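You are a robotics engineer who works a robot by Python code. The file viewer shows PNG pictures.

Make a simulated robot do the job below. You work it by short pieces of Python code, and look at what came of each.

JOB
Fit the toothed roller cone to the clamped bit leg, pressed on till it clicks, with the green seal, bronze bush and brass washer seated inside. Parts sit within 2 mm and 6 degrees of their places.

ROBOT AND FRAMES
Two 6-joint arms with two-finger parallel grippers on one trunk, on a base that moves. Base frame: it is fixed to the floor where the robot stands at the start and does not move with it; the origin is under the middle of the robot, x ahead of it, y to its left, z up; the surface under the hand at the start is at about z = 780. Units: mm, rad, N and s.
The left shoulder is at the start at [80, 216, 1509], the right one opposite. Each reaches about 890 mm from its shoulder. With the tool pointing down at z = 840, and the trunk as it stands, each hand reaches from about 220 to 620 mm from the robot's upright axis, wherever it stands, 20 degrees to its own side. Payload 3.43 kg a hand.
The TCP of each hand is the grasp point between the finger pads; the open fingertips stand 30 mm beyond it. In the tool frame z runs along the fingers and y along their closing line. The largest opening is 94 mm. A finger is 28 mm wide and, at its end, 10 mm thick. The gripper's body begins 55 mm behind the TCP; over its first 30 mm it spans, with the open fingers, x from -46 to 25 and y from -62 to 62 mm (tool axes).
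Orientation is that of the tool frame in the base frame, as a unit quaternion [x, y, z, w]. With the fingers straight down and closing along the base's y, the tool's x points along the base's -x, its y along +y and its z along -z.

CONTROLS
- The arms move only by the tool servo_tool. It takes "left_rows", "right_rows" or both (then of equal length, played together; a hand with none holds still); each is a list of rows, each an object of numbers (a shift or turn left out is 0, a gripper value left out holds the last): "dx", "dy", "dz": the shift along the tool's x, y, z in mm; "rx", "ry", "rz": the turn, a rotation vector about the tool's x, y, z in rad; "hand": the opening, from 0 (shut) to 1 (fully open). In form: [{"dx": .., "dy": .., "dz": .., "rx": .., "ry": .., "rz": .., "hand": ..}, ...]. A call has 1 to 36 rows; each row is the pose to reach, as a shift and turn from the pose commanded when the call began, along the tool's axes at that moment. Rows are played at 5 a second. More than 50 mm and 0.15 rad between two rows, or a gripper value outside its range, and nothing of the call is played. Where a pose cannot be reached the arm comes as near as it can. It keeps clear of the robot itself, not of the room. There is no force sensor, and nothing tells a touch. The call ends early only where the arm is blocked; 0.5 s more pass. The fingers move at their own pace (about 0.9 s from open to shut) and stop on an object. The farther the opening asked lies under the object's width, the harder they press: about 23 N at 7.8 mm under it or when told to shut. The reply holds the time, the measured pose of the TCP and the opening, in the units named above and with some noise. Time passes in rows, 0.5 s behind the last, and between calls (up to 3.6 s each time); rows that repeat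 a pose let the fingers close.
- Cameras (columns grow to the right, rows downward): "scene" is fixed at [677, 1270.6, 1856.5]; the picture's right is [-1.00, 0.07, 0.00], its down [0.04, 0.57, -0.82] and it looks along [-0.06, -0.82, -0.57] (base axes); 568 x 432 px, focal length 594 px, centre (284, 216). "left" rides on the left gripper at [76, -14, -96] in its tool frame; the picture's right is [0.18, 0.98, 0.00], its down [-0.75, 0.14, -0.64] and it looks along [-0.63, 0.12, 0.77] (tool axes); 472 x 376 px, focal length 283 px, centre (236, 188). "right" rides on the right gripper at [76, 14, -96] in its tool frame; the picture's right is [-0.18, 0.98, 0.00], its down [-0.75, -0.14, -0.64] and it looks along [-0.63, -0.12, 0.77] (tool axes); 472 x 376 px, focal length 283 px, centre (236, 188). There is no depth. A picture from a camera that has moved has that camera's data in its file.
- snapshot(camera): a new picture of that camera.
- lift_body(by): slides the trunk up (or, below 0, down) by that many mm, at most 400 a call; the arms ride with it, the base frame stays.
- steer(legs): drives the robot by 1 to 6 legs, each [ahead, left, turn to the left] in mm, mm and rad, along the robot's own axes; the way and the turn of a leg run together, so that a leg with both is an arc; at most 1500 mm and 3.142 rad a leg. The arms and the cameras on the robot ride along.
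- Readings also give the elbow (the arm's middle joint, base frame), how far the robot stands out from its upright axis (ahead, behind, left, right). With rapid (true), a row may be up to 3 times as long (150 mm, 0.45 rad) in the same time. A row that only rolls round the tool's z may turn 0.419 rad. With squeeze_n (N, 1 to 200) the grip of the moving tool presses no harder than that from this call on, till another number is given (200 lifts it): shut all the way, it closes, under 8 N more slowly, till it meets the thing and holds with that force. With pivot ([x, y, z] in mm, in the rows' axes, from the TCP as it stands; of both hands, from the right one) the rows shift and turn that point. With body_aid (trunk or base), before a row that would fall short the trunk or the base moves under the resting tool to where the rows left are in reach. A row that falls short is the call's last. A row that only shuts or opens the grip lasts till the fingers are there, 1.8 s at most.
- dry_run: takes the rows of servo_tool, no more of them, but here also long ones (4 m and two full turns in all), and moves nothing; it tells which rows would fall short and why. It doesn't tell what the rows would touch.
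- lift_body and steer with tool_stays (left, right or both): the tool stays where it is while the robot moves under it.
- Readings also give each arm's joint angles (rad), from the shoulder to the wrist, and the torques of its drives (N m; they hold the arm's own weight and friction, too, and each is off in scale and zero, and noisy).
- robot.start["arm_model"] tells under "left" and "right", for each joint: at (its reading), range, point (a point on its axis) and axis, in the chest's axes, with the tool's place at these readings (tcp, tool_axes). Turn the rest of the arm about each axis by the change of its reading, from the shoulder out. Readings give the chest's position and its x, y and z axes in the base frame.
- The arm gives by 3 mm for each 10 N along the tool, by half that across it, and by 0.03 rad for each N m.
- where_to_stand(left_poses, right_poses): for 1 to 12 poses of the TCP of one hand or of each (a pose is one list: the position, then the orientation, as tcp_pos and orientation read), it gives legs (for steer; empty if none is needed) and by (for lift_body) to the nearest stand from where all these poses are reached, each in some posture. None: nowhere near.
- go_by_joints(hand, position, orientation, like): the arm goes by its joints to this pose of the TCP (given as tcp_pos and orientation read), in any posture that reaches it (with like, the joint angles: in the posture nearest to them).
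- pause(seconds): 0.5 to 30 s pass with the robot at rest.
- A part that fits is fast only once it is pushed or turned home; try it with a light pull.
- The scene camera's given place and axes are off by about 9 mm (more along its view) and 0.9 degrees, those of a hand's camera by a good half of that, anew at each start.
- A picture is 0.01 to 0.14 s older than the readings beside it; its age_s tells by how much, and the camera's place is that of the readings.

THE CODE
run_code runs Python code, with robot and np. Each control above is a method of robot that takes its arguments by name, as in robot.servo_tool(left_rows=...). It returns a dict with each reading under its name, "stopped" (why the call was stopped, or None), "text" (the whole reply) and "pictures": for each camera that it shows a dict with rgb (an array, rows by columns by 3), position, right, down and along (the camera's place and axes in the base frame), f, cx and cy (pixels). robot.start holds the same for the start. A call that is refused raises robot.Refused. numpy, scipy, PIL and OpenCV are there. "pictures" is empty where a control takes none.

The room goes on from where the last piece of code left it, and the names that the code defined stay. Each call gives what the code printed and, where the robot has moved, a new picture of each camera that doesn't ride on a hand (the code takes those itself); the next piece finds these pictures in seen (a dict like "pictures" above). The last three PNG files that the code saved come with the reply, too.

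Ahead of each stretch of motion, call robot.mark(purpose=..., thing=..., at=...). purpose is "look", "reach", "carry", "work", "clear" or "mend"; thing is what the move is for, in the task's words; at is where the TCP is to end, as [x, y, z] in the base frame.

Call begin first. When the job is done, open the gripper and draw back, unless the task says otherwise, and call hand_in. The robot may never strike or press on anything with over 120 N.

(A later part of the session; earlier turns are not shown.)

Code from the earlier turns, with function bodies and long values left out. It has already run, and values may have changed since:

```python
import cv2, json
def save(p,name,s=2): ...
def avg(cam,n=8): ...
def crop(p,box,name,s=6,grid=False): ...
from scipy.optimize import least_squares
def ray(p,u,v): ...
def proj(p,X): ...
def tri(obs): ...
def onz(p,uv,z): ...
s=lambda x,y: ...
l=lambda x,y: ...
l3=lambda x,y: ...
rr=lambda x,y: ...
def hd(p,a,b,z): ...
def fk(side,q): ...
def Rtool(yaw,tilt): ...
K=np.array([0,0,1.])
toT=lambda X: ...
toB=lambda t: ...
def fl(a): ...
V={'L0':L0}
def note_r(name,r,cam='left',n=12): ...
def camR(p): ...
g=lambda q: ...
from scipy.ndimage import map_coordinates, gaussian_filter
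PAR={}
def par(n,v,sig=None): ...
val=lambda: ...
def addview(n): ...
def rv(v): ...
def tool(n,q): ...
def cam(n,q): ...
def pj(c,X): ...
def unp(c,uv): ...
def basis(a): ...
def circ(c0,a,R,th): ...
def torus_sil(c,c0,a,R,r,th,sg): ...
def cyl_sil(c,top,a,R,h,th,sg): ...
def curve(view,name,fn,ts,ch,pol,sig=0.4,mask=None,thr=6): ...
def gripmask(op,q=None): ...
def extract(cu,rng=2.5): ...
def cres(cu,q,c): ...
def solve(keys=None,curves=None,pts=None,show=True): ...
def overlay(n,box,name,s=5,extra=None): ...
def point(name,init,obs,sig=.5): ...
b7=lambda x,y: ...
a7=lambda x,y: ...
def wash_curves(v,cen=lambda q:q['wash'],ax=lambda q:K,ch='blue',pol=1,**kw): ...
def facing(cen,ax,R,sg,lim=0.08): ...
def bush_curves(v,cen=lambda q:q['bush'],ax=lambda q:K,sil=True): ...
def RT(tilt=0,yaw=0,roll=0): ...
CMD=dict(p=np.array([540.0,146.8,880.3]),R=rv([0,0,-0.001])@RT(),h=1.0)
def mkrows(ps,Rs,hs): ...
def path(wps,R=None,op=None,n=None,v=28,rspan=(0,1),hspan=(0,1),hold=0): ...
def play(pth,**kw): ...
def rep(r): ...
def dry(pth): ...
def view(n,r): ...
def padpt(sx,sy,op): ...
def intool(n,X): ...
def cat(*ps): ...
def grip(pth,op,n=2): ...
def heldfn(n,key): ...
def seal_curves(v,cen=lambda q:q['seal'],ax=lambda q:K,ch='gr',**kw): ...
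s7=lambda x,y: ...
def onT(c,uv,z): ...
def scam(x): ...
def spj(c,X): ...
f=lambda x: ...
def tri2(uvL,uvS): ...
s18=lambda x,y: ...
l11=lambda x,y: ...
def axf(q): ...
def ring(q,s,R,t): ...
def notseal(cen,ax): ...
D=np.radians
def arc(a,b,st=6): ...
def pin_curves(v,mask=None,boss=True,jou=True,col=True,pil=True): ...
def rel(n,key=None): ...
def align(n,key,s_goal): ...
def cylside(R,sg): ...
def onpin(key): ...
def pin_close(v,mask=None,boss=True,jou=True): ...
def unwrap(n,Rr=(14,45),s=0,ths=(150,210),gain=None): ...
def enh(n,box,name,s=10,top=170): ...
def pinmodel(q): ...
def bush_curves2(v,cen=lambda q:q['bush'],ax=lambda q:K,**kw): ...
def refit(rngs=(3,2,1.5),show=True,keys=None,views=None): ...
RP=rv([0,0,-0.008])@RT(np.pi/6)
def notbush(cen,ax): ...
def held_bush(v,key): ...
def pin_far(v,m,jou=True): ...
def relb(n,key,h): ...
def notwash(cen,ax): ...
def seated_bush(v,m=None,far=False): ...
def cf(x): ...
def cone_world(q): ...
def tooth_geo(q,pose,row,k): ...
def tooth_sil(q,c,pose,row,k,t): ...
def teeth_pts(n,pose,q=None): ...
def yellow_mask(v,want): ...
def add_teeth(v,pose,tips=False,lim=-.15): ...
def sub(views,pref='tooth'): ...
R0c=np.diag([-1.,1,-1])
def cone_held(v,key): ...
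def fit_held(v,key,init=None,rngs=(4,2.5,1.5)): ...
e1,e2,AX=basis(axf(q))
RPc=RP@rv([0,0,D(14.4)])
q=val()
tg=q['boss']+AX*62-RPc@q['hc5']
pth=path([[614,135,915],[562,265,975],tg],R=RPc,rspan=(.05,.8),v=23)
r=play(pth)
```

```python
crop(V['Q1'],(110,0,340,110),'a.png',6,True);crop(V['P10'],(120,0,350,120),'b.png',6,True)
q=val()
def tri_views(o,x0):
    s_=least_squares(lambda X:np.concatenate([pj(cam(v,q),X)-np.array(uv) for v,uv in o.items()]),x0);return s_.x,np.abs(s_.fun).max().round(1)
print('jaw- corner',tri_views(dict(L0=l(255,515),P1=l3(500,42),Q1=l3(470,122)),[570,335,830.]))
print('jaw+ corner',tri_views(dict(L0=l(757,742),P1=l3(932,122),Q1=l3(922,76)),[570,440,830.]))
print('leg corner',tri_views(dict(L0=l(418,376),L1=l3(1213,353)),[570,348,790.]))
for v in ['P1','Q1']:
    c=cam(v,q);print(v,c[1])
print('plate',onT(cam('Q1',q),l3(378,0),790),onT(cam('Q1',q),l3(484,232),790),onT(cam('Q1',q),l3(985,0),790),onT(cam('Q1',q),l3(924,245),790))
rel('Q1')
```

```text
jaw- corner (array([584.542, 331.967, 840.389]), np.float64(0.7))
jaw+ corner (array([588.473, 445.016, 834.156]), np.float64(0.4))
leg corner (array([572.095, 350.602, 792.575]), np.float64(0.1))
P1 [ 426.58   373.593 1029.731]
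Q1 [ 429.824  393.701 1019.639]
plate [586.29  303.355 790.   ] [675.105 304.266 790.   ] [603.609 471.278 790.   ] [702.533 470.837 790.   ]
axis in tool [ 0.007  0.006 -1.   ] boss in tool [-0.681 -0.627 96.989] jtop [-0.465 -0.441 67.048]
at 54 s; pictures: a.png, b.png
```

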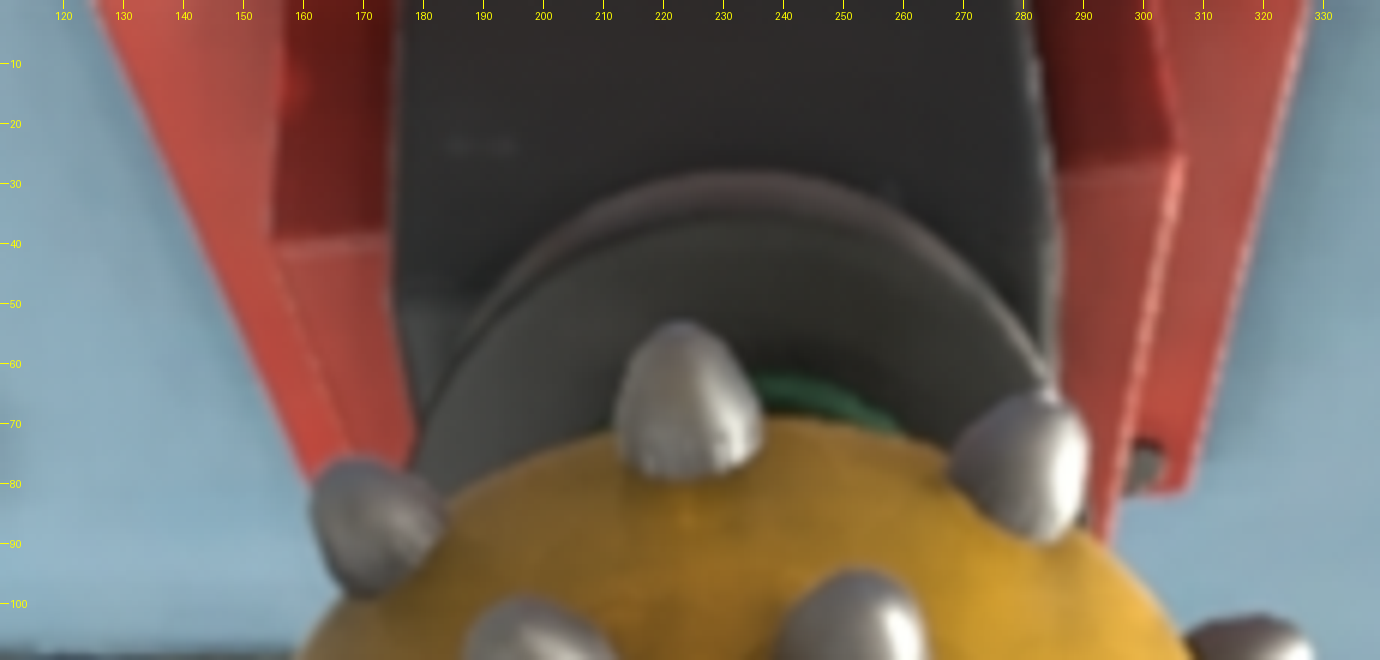

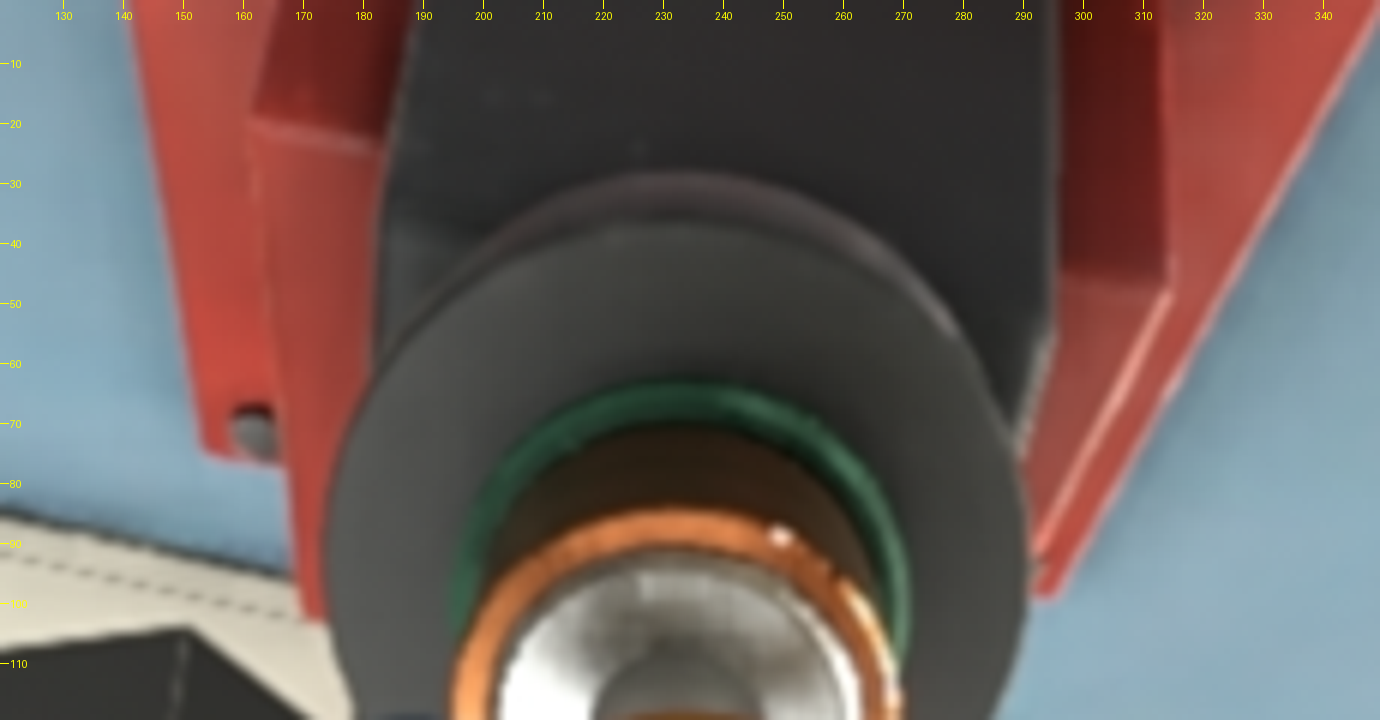

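```python
LN={}
def defline(name,p0,d,ts,ch,sig):
    d=np.array(d,float);f1=np.cross(d,[0,1,0] if abs(d[1])<.9 else [1,0,0]);f2=np.cross(d,f1)
    par('ln_'+name,[0,0,0,0],[sig,sig,.01,.01])
    LN[name]=(lambda q,c,t,p0=np.array(p0,float),d=d,f1=f1,f2=f2,k='ln_'+name:p0+np.outer(t,d+q[k][2]*f1+q[k][3]*f2)+q[k][0]*f1+q[k][1]*f2,ts,ch)
q=val();c10=cam('P10',q)
def onU(c,uv,u):
    o,d=unp(c,uv);return o+d*(u-o[0])/d[0]
b6=lambda x,y:(120+x/6,y/6)
defline('pl-',onT(c10,b6(165,215),790),[1,0,0],np.arange(-45,30,5.),'rb',2)
defline('pl+',onT(c10,b6(1240,245),790),[1,0,0],np.arange(-45,40,5.),'rb',2)
defline('jw-',onU(c10,b6(318,127),586),[0,1,0],np.arange(-5,5.1,1.25),'red',3)
defline('jw+',onU(c10,b6(1115,278),586),[0,1,0],np.arange(-5,5.1,1.25),'red',3)
defline('lg-',onU(c10,b6(388,130),572),[0,0,1],np.arange(-22,10,2.5),'rg',3)
defline('lg+',onU(c10,b6(1060,200),572),[0,0,1],np.arange(-22,10,2.5),'rg',3)
def add_lines(v,m=None):
    for k,(fn,ts,ch) in LN.items(): curve(v,'ln'+k,fn,ts,ch,0,mask=m,thr=5)
PV=['P1','P2','P4','P5','P6','P7','P9','P10','P11','P14']
for v in PV: add_lines(v,lambda q,c,t,E:np.linalg.norm(E-pj(c,q['boss']),axis=1)>1.08*39.4*283/((q['boss']-c[1])@c[0][:,2]))
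LK=['ln_'+k for k in LN]
for rng in (3,1.5):
    for cu in sub(PV,'ln'): extract(cu,rng)
    solve(keys=LK,curves=sub(PV,'ln'),pts=[],show=rng==1.5)
q=val()
for v in PV: print(v,[(c['name'],np.round(np.mean(cres(c,q,cam(v,q))),2).item()) for c in sub([v],'ln') if len(c['tt'])])
def notcone(v,key):
    pose=cone_held(v,key)
    def m(q,c,t,E):
        Rc,c0=pose(q);ok=np.ones(len(E),bool)
        body=np.concatenate([circ(c0+Rc[:,2]*z,Rc[:,2],R,np.linspace(0,6.283,50))[0] for R,z in((41.5,1),(41.5,12),(34.5,31))])
        hs=[cv2.convexHull(pj(c,body).astype(np.float32))]+[cv2.convexHull(pj(c,tooth_sil(q,c,pose,0,k,np.linspace(0,6.283,20))).astype(np.float32)) for k in range(12)]
        for h in hs: ok&=np.array([cv2.pointPolygonTest(h,(float(x),float(y)),True)<-3 for x,y in E])
        return ok
    return m
def locate(v,key,rngs=(3.5,2,1.5)):
    m=notcone(v,key);add_lines(v,m)
    curve(v,'lnboss',lambda q,c,t:ring(q,0,q['bossR2'][0],t),arc(135,245,5),'grey',1,thr=3,mask=m)
    for i,rng in enumerate(rngs):
        for cu in sub([v],'ln'): extract(cu,rng)
        solve(keys=['vp_'+v,'vr_'+v],curves=sub([v],'ln'),pts=[],show=i==len(rngs)-1)
    q=val();print([(c['name'],len(c['tt']),np.round(np.mean(cres(c,q,cam(v,q))),2).item()) for c in sub([v],'ln') if len(c['tt'])])
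    Rc,c0=cone_held(v,key)(q);E=np.stack(basis(axf(q)));d=E@(c0-q['boss']);print('cone mouth rel pin',d,'tilt',E@Rc[:,2]);return d
dq=locate('Q1','hc6')
overlay('Q1',(110,0,340,110),'a.png',6)
```

```text
ln_pl- [-0.654  0.648  0.001  0.003] +- [1.17  0.4   0.009 0.004]
ln_pl+ [-0.125 -1.883 -0.002  0.003] +- [0.909 0.427 0.009 0.004]
ln_jw- [-4.131  3.39   0.003  0.003] +- [0.948 0.847 0.009 0.008]
ln_jw+ [-3.845  2.437  0.     0.   ] +- [1.191 1.064 0.009 0.009]
ln_lg- [-1.609 -0.036 -0.002 -0.014] +- [1.72  0.307 0.01  0.003]
ln_lg+ [-3.726 -1.136 -0.002  0.007] +- [0.995 0.388 0.009 0.004]
P1 [('lnpl-', -0.13), ('lnpl+', -0.07), ('lnjw-', -0.29), ('lnjw+', 0.1), ('lnlg-', -0.18), ('lnlg+', -0.31)]
P2 [('lnpl-', -0.06), ('lnpl+', -0.09), ('lnjw-', -0.05), ('lnjw+', 0.21), ('lnlg-', -0.03), ('lnlg+', 0.33)]
P4 [('lnpl-', 0.04), ('lnpl+', 0.09), ('lnjw-', 0.1), ('lnjw+', -0.01), ('lnlg-', 0.08), ('lnlg+', 0.07)]
P5 [('lnpl-', 0.2), ('lnpl+', 0.22), ('lnjw-', 0.04), ('lnjw+', 0.09), ('lnlg-', 0.15), ('lnlg+', 0.2)]
P6 [('lnpl-', -0.12), ('lnpl+', -0.05), ('lnjw-', -0.14), ('lnjw+', 0.0), ('lnlg-', -0.12), ('lnlg+', -0.05)]
P7 [('lnpl-', -0.14), ('lnpl+', -0.02), ('lnjw-', -0.04), ('lnjw+', 0.24), ('lnlg-', -0.13), ('lnlg+', -0.1)]
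P9 [('lnpl-', 0.14), ('lnpl+', 0.16), ('lnjw-', 0.34), ('lnjw+', 0.22), ('lnlg-', 0.03), ('lnlg+', -0.01)]
P10 [('lnpl-', -0.1), ('lnpl+', -0.05), ('lnjw-', -0.05), ('lnjw+', -0.34), ('lnlg-', 0.01), ('lnlg+', -0.03)]
P11 [('lnpl-', 0.1), ('lnpl+', -0.02), ('lnjw-', 0.05), ('lnjw+', 0.23), ('lnlg-', 0.07), ('lnlg+', -0.14)]
P14 [('lnpl-', 0.07), ('lnpl+', -0.11), ('lnjw-', 0.02), ('lnjw+', -0.16), ('lnlg-', 0.17), ('lnlg+', 0.05)]
vp_Q1 [ 0.413 -0.843 -0.202] +- [0.192 0.14  0.198]
vr_Q1 [ 0.063 -0.452  0.16 ] +- [0.769 1.06  0.911]
[('lnpl-', 15, 0.06), ('lnpl+', 9, -0.02), ('lnjw-', 9, -0.09), ('lnjw+', 9, -0.25), ('lnlg-', 13, -0.06), ('lnlg+', 11, -0.0), ('lnboss', 14, -0.09)]
cone mouth rel pin [ 0.157 -0.527 63.05 ] tilt [-0.003 -0.011  1.   ]
at 54 s; pictures: a.png
```

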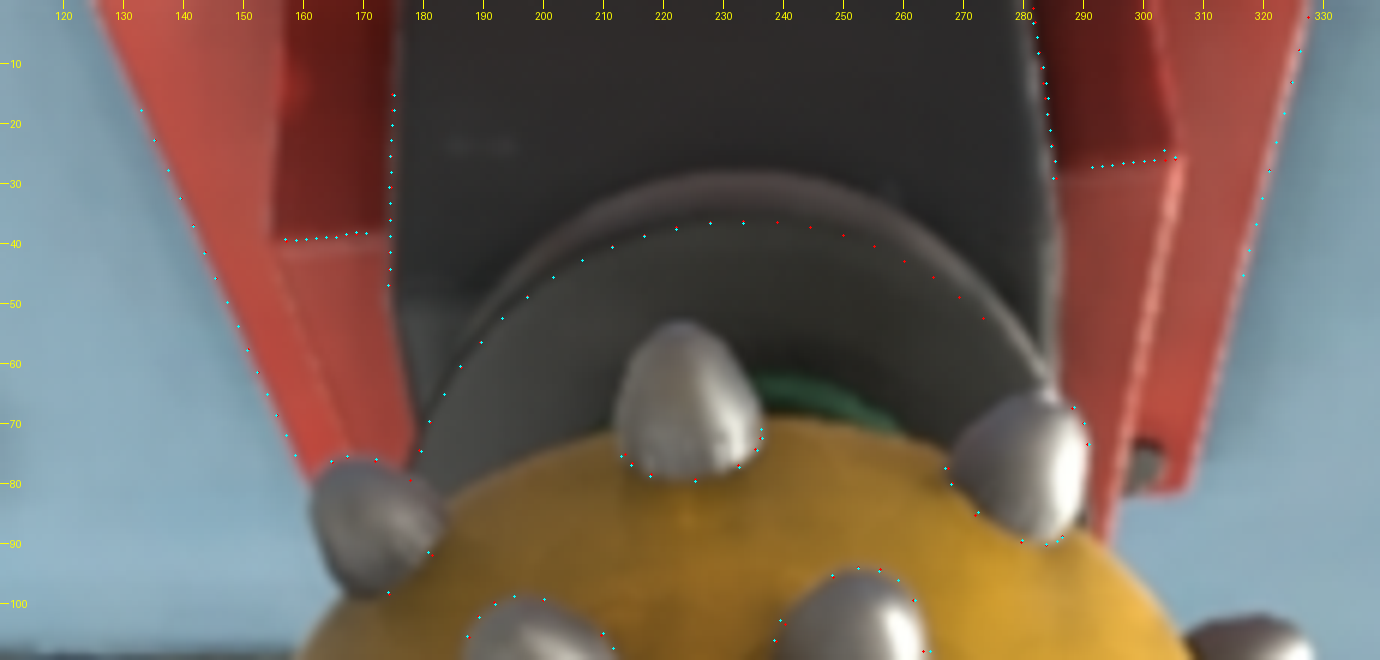

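```python
e1,e2,AX=basis(axf(val()))
r=play(path([CMD['p']-AX*30+e2*0.5+e1*0.0],n=5))
view('Q2',r);fit_held('Q2','hc7','hc6');dq=locate('Q2','hc7')
overlay('Q2',(110,0,360,150),'a.png',5)
```

```text
t 55.9 stopped None cmd [557.662 387.331 951.302] meas [558.407 387.25  952.4  ] err(tool) [-1.176  0.224 -0.578] rot err [-0.002  0.005  0.004] open 93.4 chest z 1388.0
   q [0.431, 0.192, 0.0, 1.785, 0.209, -1.499, -0.656] tau [0.63, 17.54, -0.49, 11.89, 0.71, 1.59, -0.1]
hc7 [-0.243  0.077 33.486] +- [0.186 0.257 0.331]
hc7r [-0.004 -0.011 -0.003] +- [0.004 0.005 0.005]
rms 0.53
vp_Q2 [ 0.512 -0.208 -0.008] +- [0.157 0.113 0.155]
vr_Q2 [ 1.183 -0.803 -0.241] +- [0.729 1.057 0.877]
[('lnpl-', 15, 0.05), ('lnpl+', 10, -0.0), ('lnjw-', 9, -0.04), ('lnjw+', 9, -0.23), ('lnlg-', 13, -0.01), ('lnlg+', 13, 0.04), ('lnboss', 9, -0.19)]
cone mouth rel pin [ 0.689  0.337 33.454] tilt [-0.006 -0.008  1.   ]
at 56 s; pictures: scene, a.png
```

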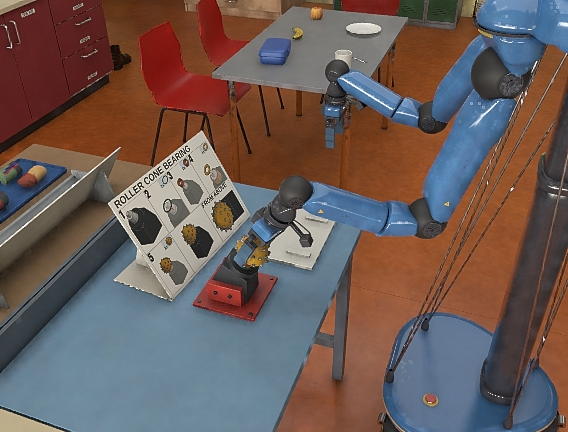

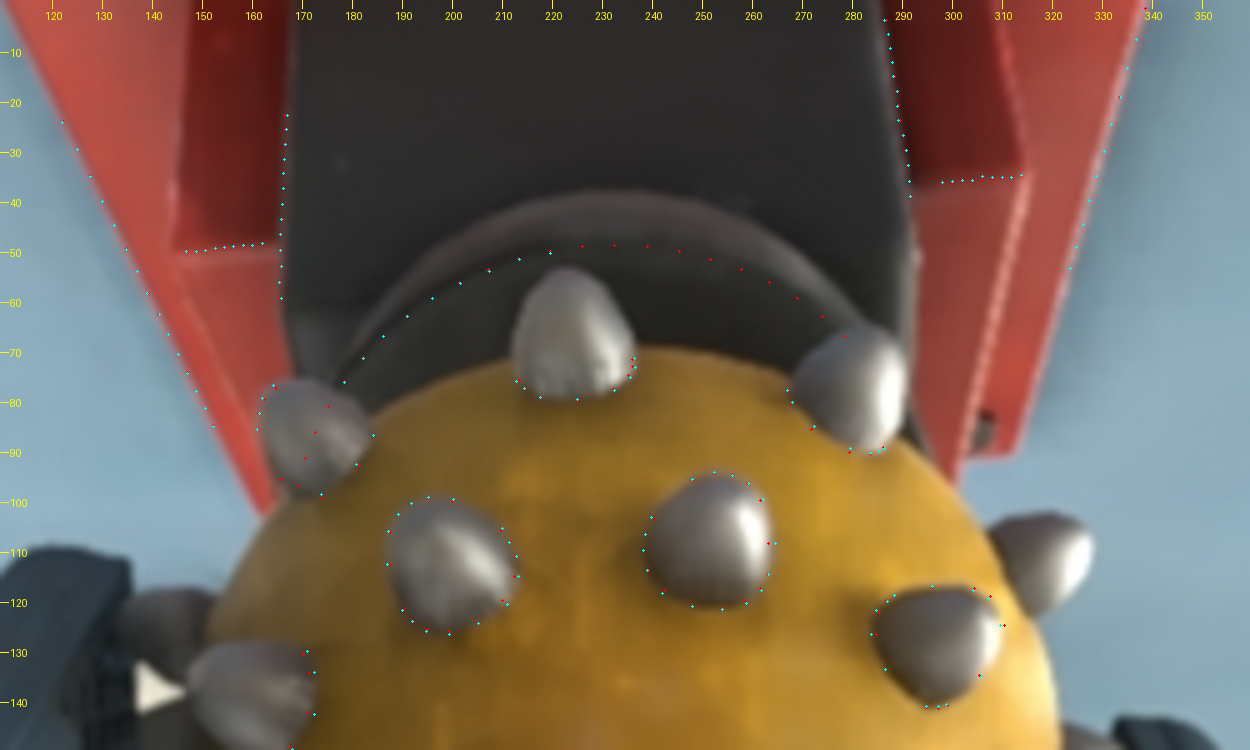

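```python
p0=CMD['p']-e1*0.7-e2*0.3
def s_meas(r):
    q=val();return (toT(r['left_tcp_pos'])-q['boss'])@axf(q)-33.7
ps=[p0-AX*s for s in (1.5,4,7,10,13.5)]
r=play((ps,[CMD['R']]*5,[0.]*5));print('mouth s',s_meas(r))
if s_meas(r)<22.3:
    r=play(path([p0-AX*30],n=5));print('mouth s',s_meas(r))
view('Q3',r);fit_held('Q3','hc8','hc7');dq=locate('Q3','hc8')
overlay('Q3',(100,0,370,170),'a.png',5);S6=avg('scene');crop(S6,(215,215,290,290),'b.png',12,True)
```

```text
t 57.3 stopped None cmd [563.805 386.894 939.265] meas [564.398 387.06  939.4  ] err(tool) [-0.519  0.309  0.178] rot err [-0.002  0.007  0.004] open 93.4 chest z 1388.0
   q [0.424, 0.197, 0.0, 1.737, 0.208, -1.454, -0.658] tau [-0.14, 18.18, -0.39, 11.97, 0.65, 1.5, -0.04]
mouth s 18.447551137783314
t 58.7 stopped None cmd [572.057 386.727 924.977] meas [572.479 386.593 925.4  ] err(tool) [-0.593  0.017 -0.154] rot err [-0.004  0.001  0.002] open 93.4 chest z 1388.0
   q [0.415, 0.208, 0.0, 1.677, 0.206, -1.401, -0.661] tau [0.3, 14.99, -0.51, 10.8, 0.61, 0.73, -0.09]
mouth s 2.278501587400129
hc8 [-0.102  0.464 33.082] +- [0.162 0.233 0.318]
hc8r [-0.008 -0.015 -0.011] +- [0.004 0.005 0.004]
rms 0.58
vp_Q3 [ 0.021 -0.495  0.15 ] +- [0.141 0.1   0.129]
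vr_Q3 [-0.4    0.132  1.297] +- [0.709 1.151 0.873]
[('lnpl-', 15, 0.02), ('lnpl+', 11, 0.05), ('lnjw-', 9, -0.09), ('lnjw+', 8, 0.22), ('lnlg-', 13, -0.03), ('lnlg+', 13, -0.14)]
cone mouth rel pin [-0.376  0.483  3.368] tilt [-0.016 -0.013  1.   ]
at 59 s; pictures: scene, a.png, b.png
```

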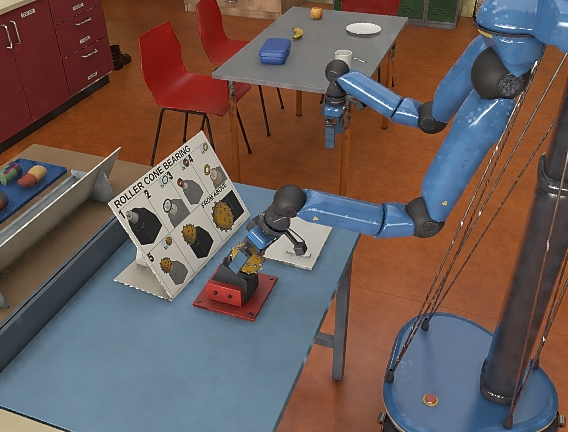

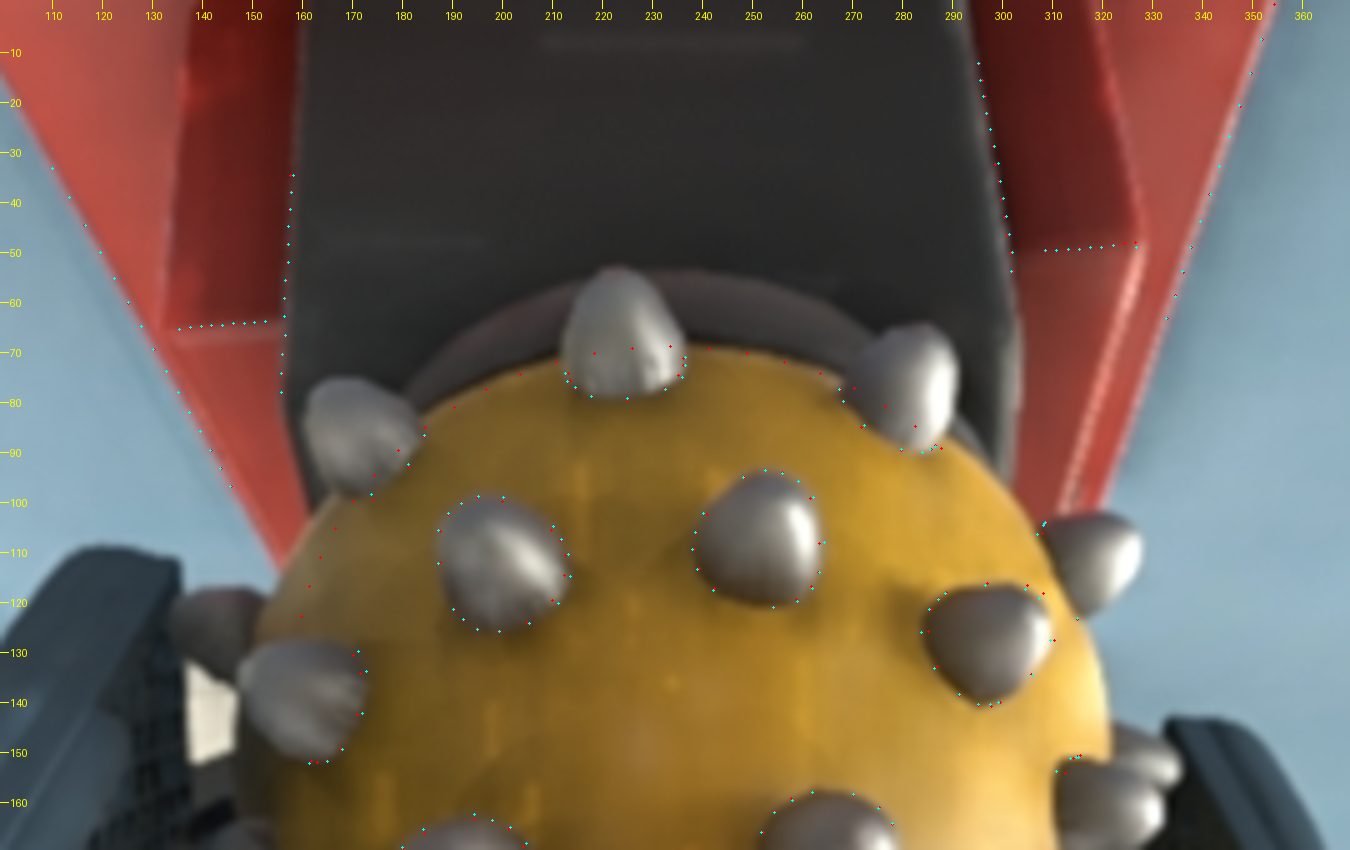

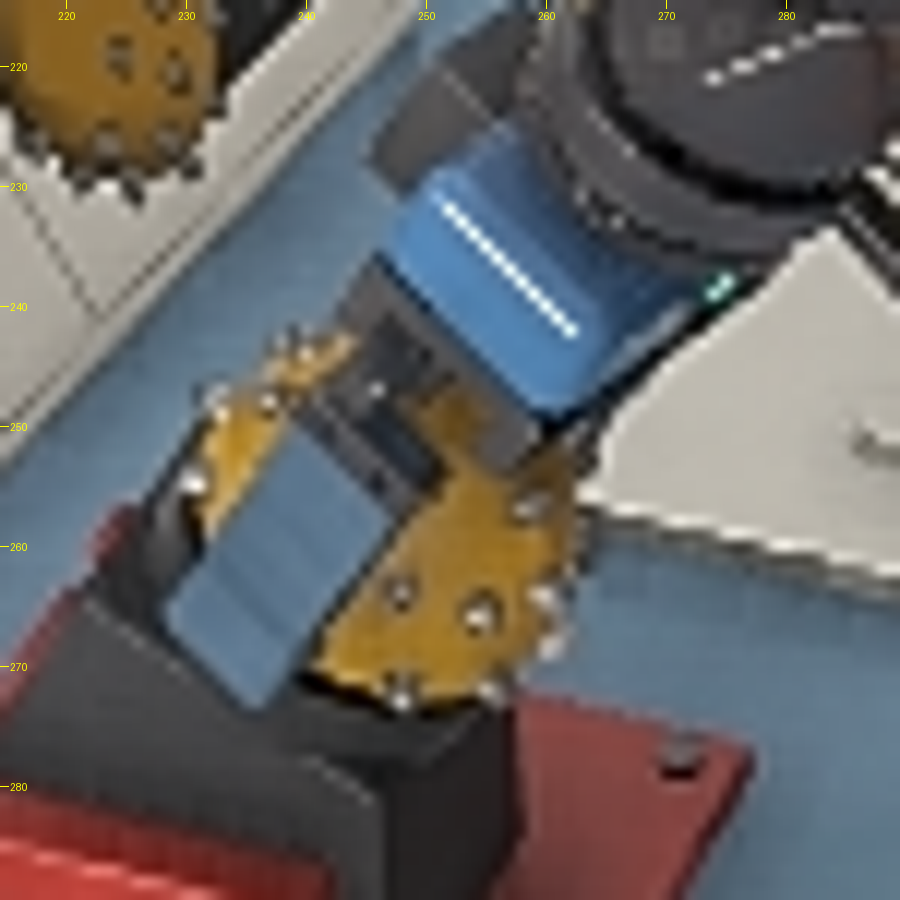

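```python
pq=CMD['p'].copy()
robot.mark(purpose='work',thing='toothed roller cone',at=fl(toB(pq-AX*2.5)))
r=play(([pq-AX*s for s in (2,4,6,7)],[CMD['R']]*4,[0.]*4));print('mouth s',s_meas(r))
view('Q4',r);fit_held('Q4','hc9','hc8');dq=locate('Q4','hc9')
overlay('Q4',(100,0,370,170),'a.png',5)
```

```text
t 59.7 stopped None cmd [575.557 386.656 918.916] meas [573.016 385.628 925.   ] err(tool) [-1.083 -0.805 -6.535] rot err [-0.006  0.002  0.003] open 93.4 chest z 1388.3
   q [0.414, 0.213, 0.0, 1.663, 0.204, -1.396, -0.661] tau [-1.8, 13.16, -0.38, 7.09, 0.64, 0.85, -0.06]
mouth s 1.6538386680042123
hc9 [-0.081  0.46  33.189] +- [0.164 0.224 0.299]
hc9r [-0.008 -0.014 -0.012] +- [0.004 0.005 0.004]
rms 0.56
vp_Q4 [-0.101  0.471 -0.197] +- [0.134 0.091 0.121]
vr_Q4 [0.049 0.116 0.937] +- [0.687 1.147 0.869]
[('lnpl-', 15, 0.03), ('lnpl+', 11, 0.03), ('lnjw-', 9, -0.06), ('lnjw+', 6, 0.11), ('lnlg-', 13, -0.0), ('lnlg+', 13, -0.02)]
cone mouth rel pin [-0.299  0.495  2.497] tilt [-0.013 -0.015  1.   ]
at 60 s; pictures: scene, a.png
```

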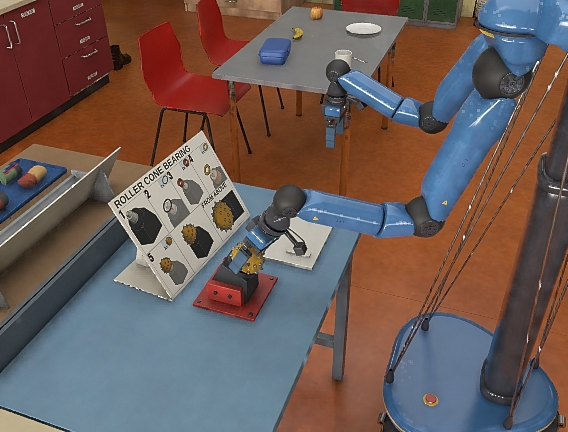

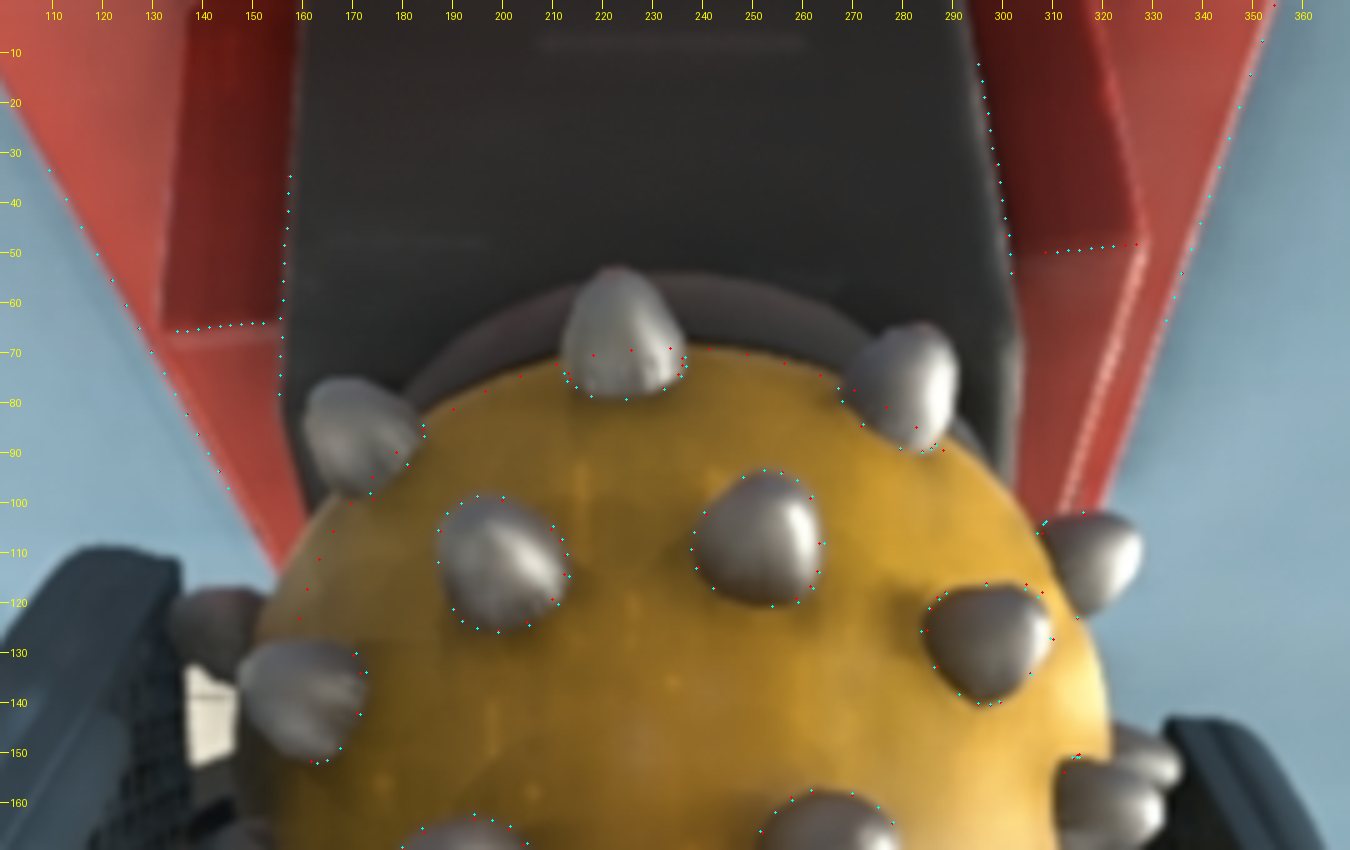

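```python
r=play(([pq-AX*s for s in (9,11,13,14)],[CMD['R']]*4,[0.]*4));print('mouth s',s_meas(r))
view('Q5',r);fit_held('Q5','hc10','hc9');dq=locate('Q5','hc10')
overlay('Q5',(100,0,370,170),'a.png',5)
```

```text
t 60.6 stopped None cmd [579.058 386.585 912.854] meas [573.911 386.571 924.6  ] err(tool) [ -1.385   0.298 -12.745] rot err [-0.007 -0.002  0.005] open 93.3 chest z 1388.2
   q [0.414, 0.218, 0.0, 1.651, 0.204, -1.386, -0.661] tau [-2.62, 10.67, -0.56, 4.39, 0.86, 0.96, -0.08]
mouth s 0.8696263547714196
hc10 [-0.057  0.246 33.219] +- [0.182 0.262 0.318]
hc10r [-0.004 -0.005 -0.007] +- [0.004 0.005 0.005]
rms 0.53
vp_Q5 [-0.312 -0.051 -0.151] +- [0.133 0.09  0.12 ]
vr_Q5 [-0.795  0.186 -0.048] +- [0.676 1.146 0.851]
[('lnpl-', 15, -0.02), ('lnpl+', 11, -0.04), ('lnjw-', 9, -0.03), ('lnjw+', 7, 0.02), ('lnlg-', 13, 0.06), ('lnlg+', 13, 0.06)]
cone mouth rel pin [0.192 0.381 1.417] tilt [-0.008 -0.014  1.   ]
at 61 s; pictures: scene, a.png
```

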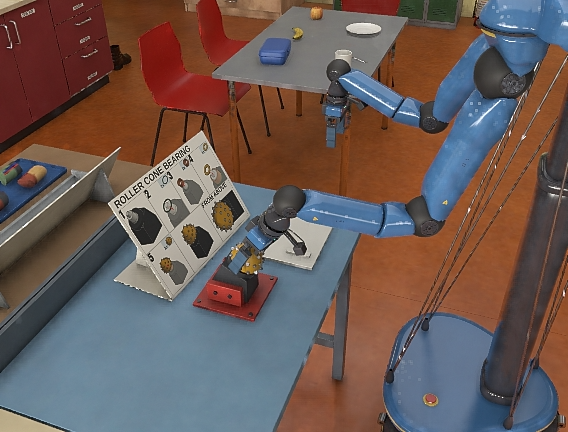

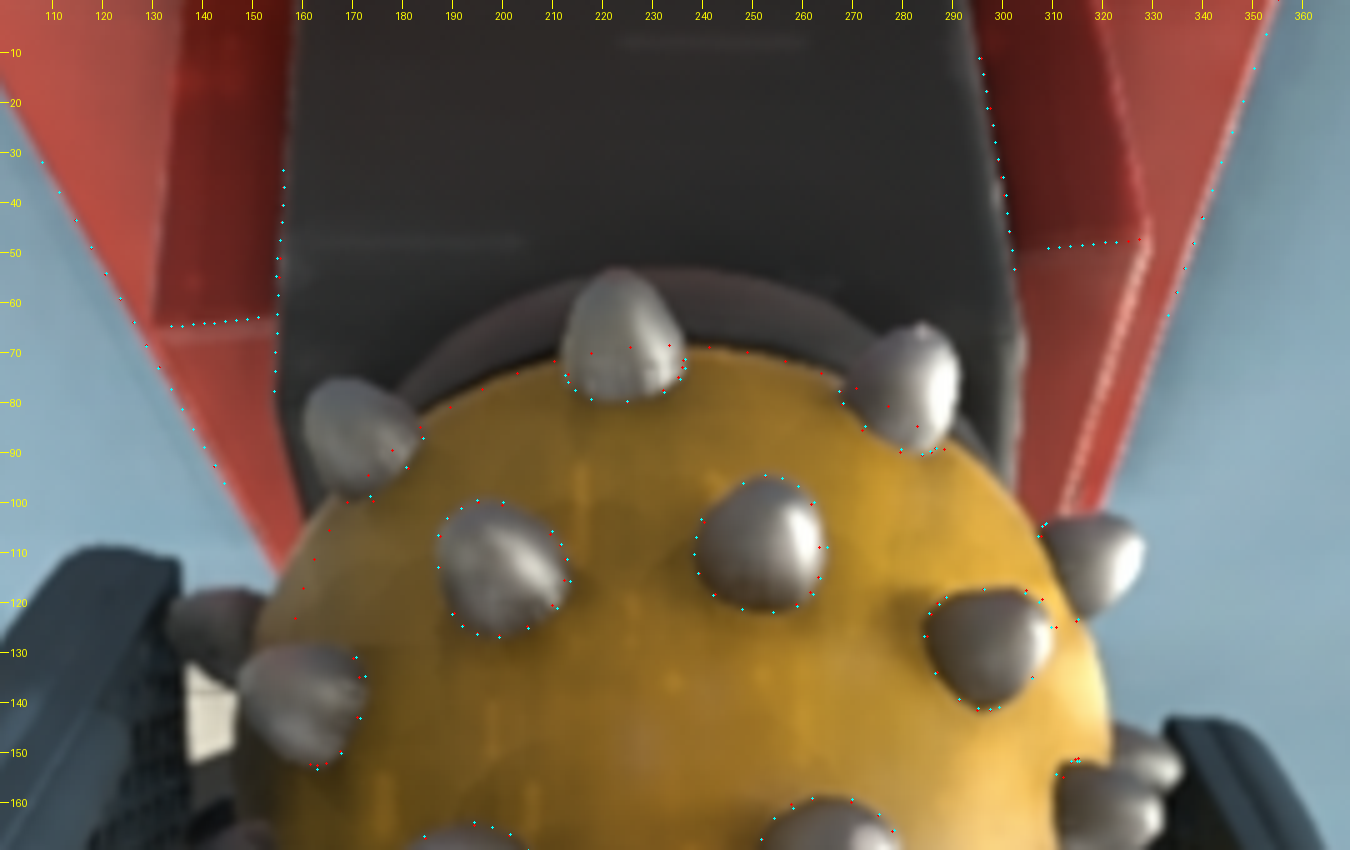

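```python
r=play(([pq-AX*s for s in (10,5,0,-3,-4.5)],[CMD['R']]*5,[0.]*5));print('mouth s',s_meas(r))
view('Q6',r);fit_held('Q6','hc11','hc10');dq=locate('Q6','hc11')
overlay('Q6',(100,0,370,170),'a.png',5)
```

```text
t 62.2 stopped None cmd [569.806 386.773 928.874] meas [571.942 387.558 927.8  ] err(tool) [-1.067  1.103  1.995] rot err [0.001 0.002 0.005] open 93.5 chest z 1389.5
   q [0.419, 0.206, 0.0, 1.688, 0.209, -1.41, -0.663] tau [1.48, 13.95, -0.42, 8.73, 0.17, 0.45, 0.02]
mouth s 4.635010156853831
hc11 [-0.304  0.323 37.21 ] +- [0.172 0.233 0.314]
hc11r [-0.008 -0.004 -0.006] +- [0.004 0.005 0.004]
rms 0.53
vp_Q6 [-0.33  -0.398 -0.439] +- [0.138 0.095 0.126]
vr_Q6 [ 0.254  0.338 -0.11 ] +- [0.688 1.15  0.858]
[('lnpl-', 15, 0.03), ('lnpl+', 11, -0.03), ('lnjw-', 9, 0.0), ('lnjw+', 7, -0.03), ('lnlg-', 13, -0.07), ('lnlg+', 13, 0.05)]
cone mouth rel pin [0.191 0.465 0.951] tilt [-0.005 -0.012  1.   ]
at 62 s; pictures: scene, a.png
```

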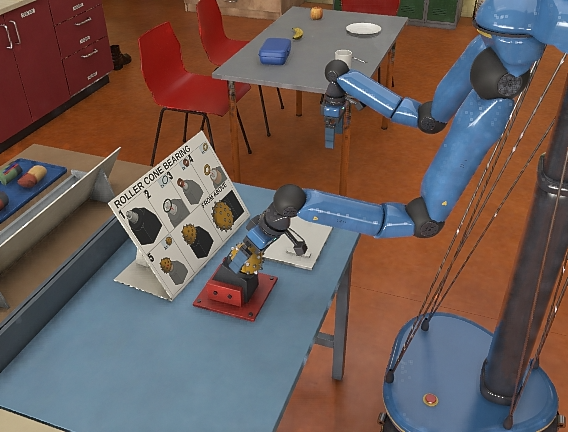

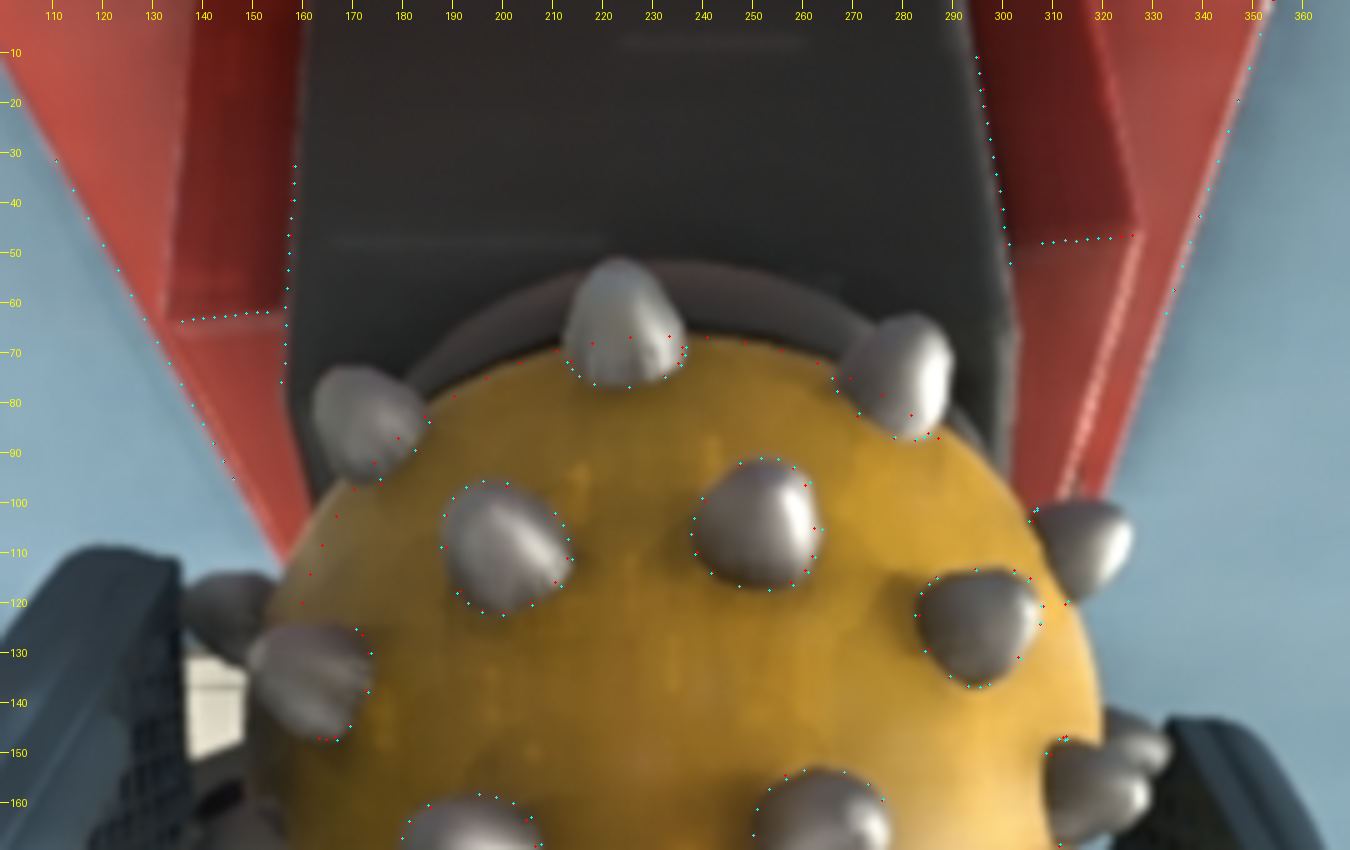

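```python
pr=CMD['p']+CMD['R']@np.array([-.6,.6,0])
tg=pr+AX*42
robot.mark(purpose='clear',thing='toothed roller cone',at=fl(toB(tg)))
pa=([pr-AX*1,pr-AX*1],[CMD['R']]*2,[1.]*2)
CMDs=dict(CMD);CMD.update(p=pa[0][-1],h=1.);p1=path([tg],n=5);CMD.update(CMDs)
r=play(cat(pa,p1))
view('Q7',r)
q=val();Rt,t=tool('Q7',q);par('hc12',Rt.T@(q['boss']+AX*1+e2*.4-t));par('hc12r',q['hc11r'])
fit_held('Q7','hc12');dq=locate('Q7','hc12')
overlay('Q7',(120,0,350,230),'a.png',5);S7=avg('scene',12);crop(S7,(215,225,285,295),'b.png',14,True)
```

```text
t 64.6 stopped None cmd [549.439 387.625 965.608] meas [549.124 384.997 965.2  ] err(tool) [-0.21  -2.662  0.206] rot err [0.001 0.002 0.005] open 94.0 chest z 1387.3
   q [0.44, 0.182, 0.0, 1.836, 0.216, -1.539, -0.654] tau [0.11, 12.97, -0.55, 7.3, 0.26, 0.64, -0.15]
hc12 [-1.17   1.702 80.691] +- [0.172 0.162 0.294]
hc12r [-0.006 -0.008 -0.002] +- [0.004 0.004 0.002]
rms 0.48
vp_Q7 [-0.142 -0.49  -0.165] +- [0.188 0.135 0.179]
vr_Q7 [-0.536  0.132  0.187] +- [0.783 1.154 0.9  ]
[('lnpl-', 15, 0.01), ('lnpl+', 10, -0.02), ('lnjw-', 9, -0.07), ('lnjw+', 8, 0.23), ('lnlg-', 13, -0.04), ('lnlg+', 13, -0.01)]
cone mouth rel pin [0.281 0.241 1.608] tilt [-0.008 -0.009  1.   ]
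at 65 s; pictures: scene, a.png, b.png
```

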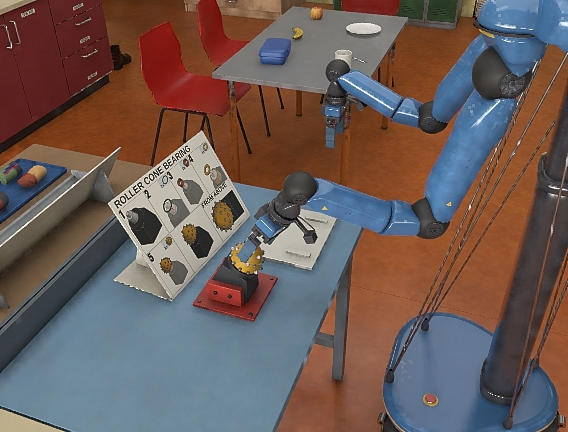

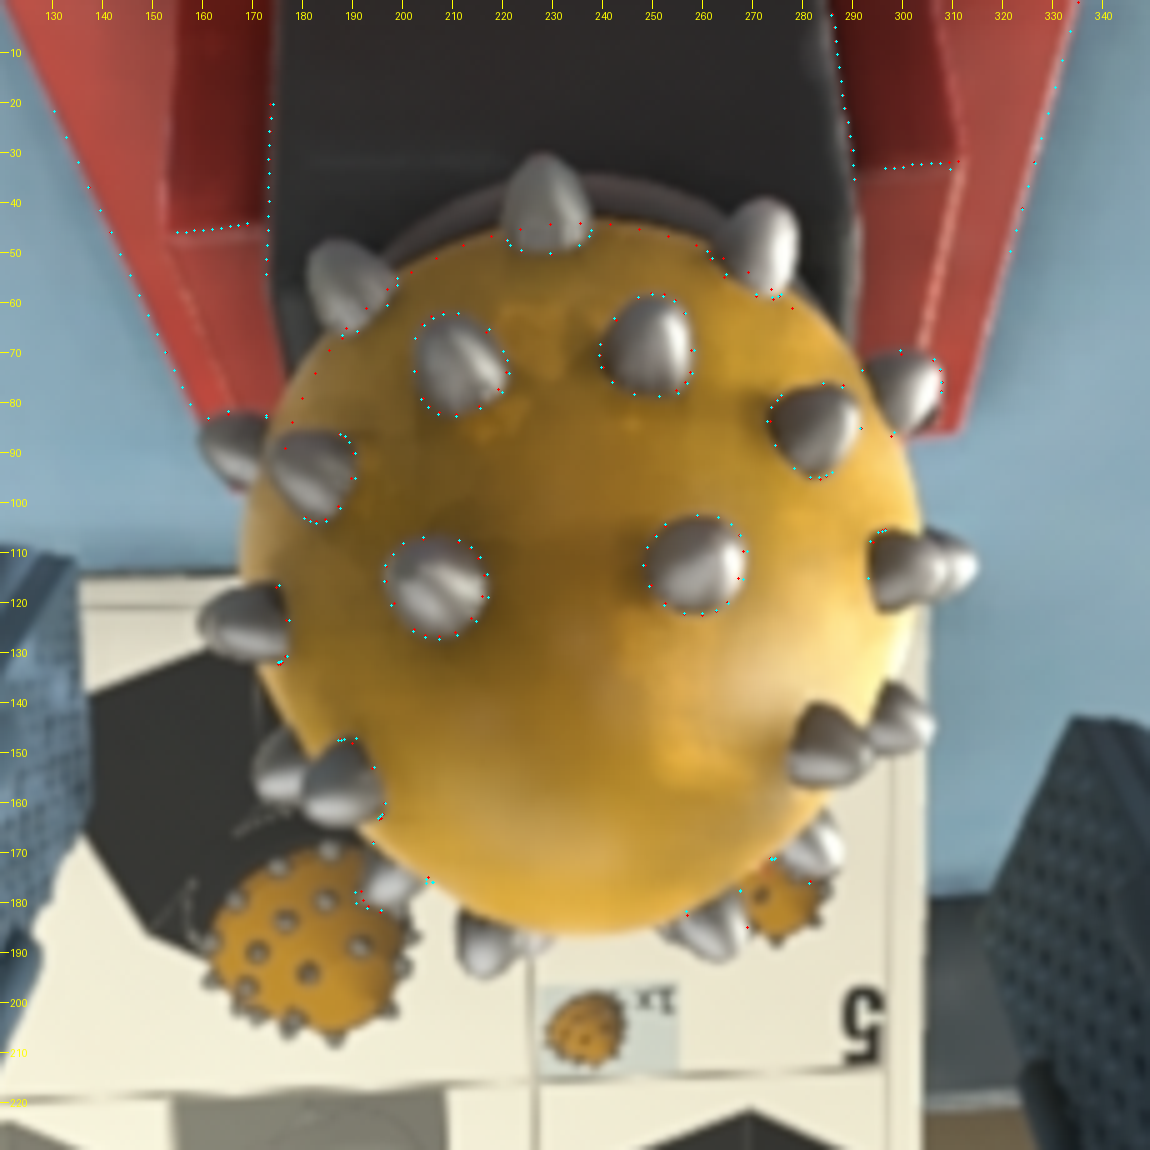

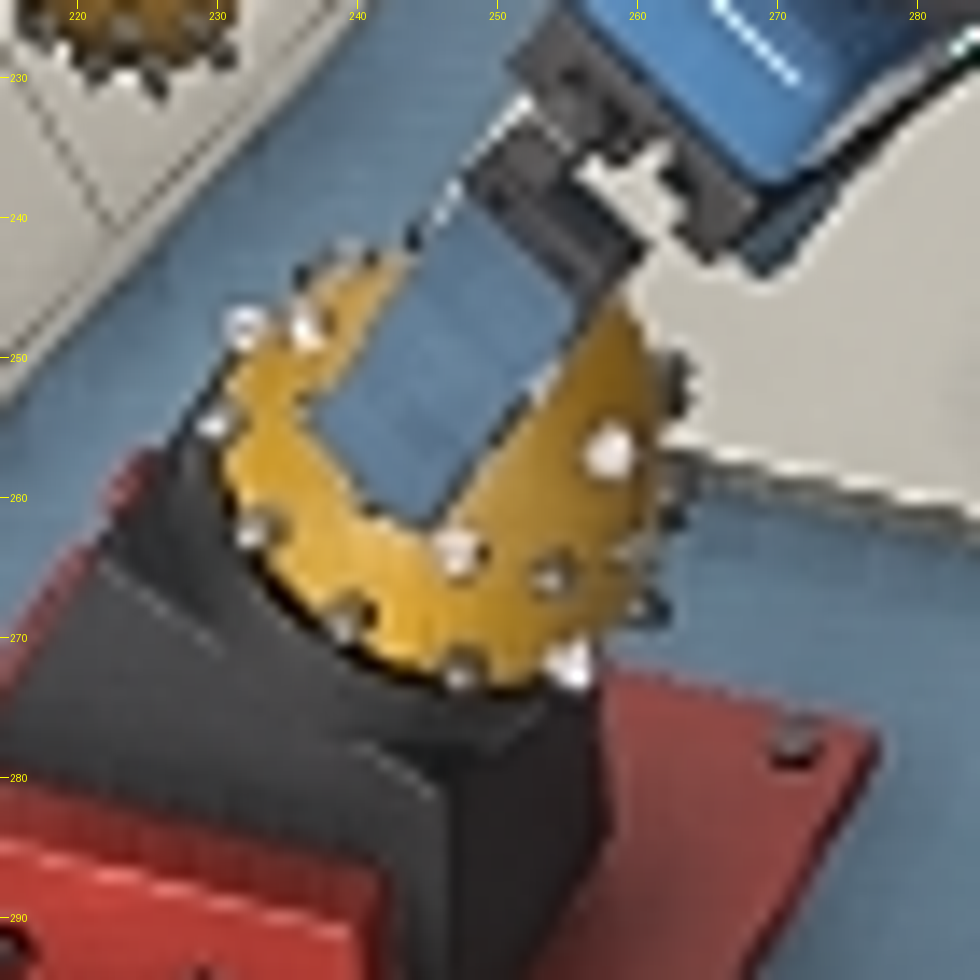

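```python
q=val()
def hull_profile(v,pose,zs):
    c=cam(v,q);Rc,c0=pose(q);I=V[v]['img'];Yl=gaussian_filter((I[...,0]-I[...,2]),.5)
    out=[]
    for z in zs:
        best=0
        for R in np.arange(0.5,35,.25):
            P=pj(c,circ(c0+Rc[:,2]*z,Rc[:,2],R,np.linspace(0,6.283,72))[0]);y=map_coordinates(Yl,[P[:,1]-.5,P[:,0]-.5],order=1,mode='nearest')
            if (y>45).mean()<.97: break
            best=R
        out.append(best)
    return out
zs=np.arange(56,76,1.)
print(zs)
for v,pose in [('C2',cone_world),('C3',cone_world),('C5',cone_held('C5','hc5')),('Q1',cone_held('Q1','hc6')),('L2',cone_world),('Q7',cone_held('Q7','hc12'))]: print(v,np.array(hull_profile(v,pose,zs)))
cs=cone_world(q)[1]
ex=np.concatenate([circ(cs+K*z,K,R,np.linspace(0,6.283,60))[0] for z,R in((50,23.2),(60,14),(66,7))])
overlay('L2',(100,190,220,270),'a.png',8,ex);overlay('C3',(150,170,320,280),'b.png',6,ex)
```

```text
[56. 57. 58. 59. 60. 61. 62. 63. 64. 65. 66. 67. 68. 69. 70. 71. 72. 73. 74. 75.]
C2 [17.5  16.25 15.25 14.25 13.   12.   10.75  9.75  8.5   7.5   6.25  5.25  4.    3.    1.75  0.75  0.    0.    0.    0.  ]
C3 [8.25 8.5  8.5  8.5  7.5  6.25 4.75 3.5  2.25 1.   0.   0.   0.   0.   0.   0.   0.   0.   0.   0.  ]
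C5 [5.75 5.   4.5  4.   3.5  2.25 1.25 0.5  0.   0.   0.   0.   0.   0.   0.   0.   0.   0.   0.   0.  ]
Q1 [7.5  7.   6.25 5.5  4.75 3.75 2.75 2.   1.75 1.75 2.   1.75 0.5  0.   0.   0.   0.   0.   0.   0.  ]
L2 [15.5  15.75 15.5  14.25 13.   11.75 10.25  9.    7.5   6.    4.5   3.    1.5   0.    0.    0.    0.    0.    0.    0.  ]
Q7 [18.5  17.75 17.   16.25 15.5  14.75 13.75 13.   12.25 11.5  10.5   9.75  9.    8.    7.25  6.5   5.75  4.75  4.    3.25]
at 65 s; pictures: a.png, b.png
```

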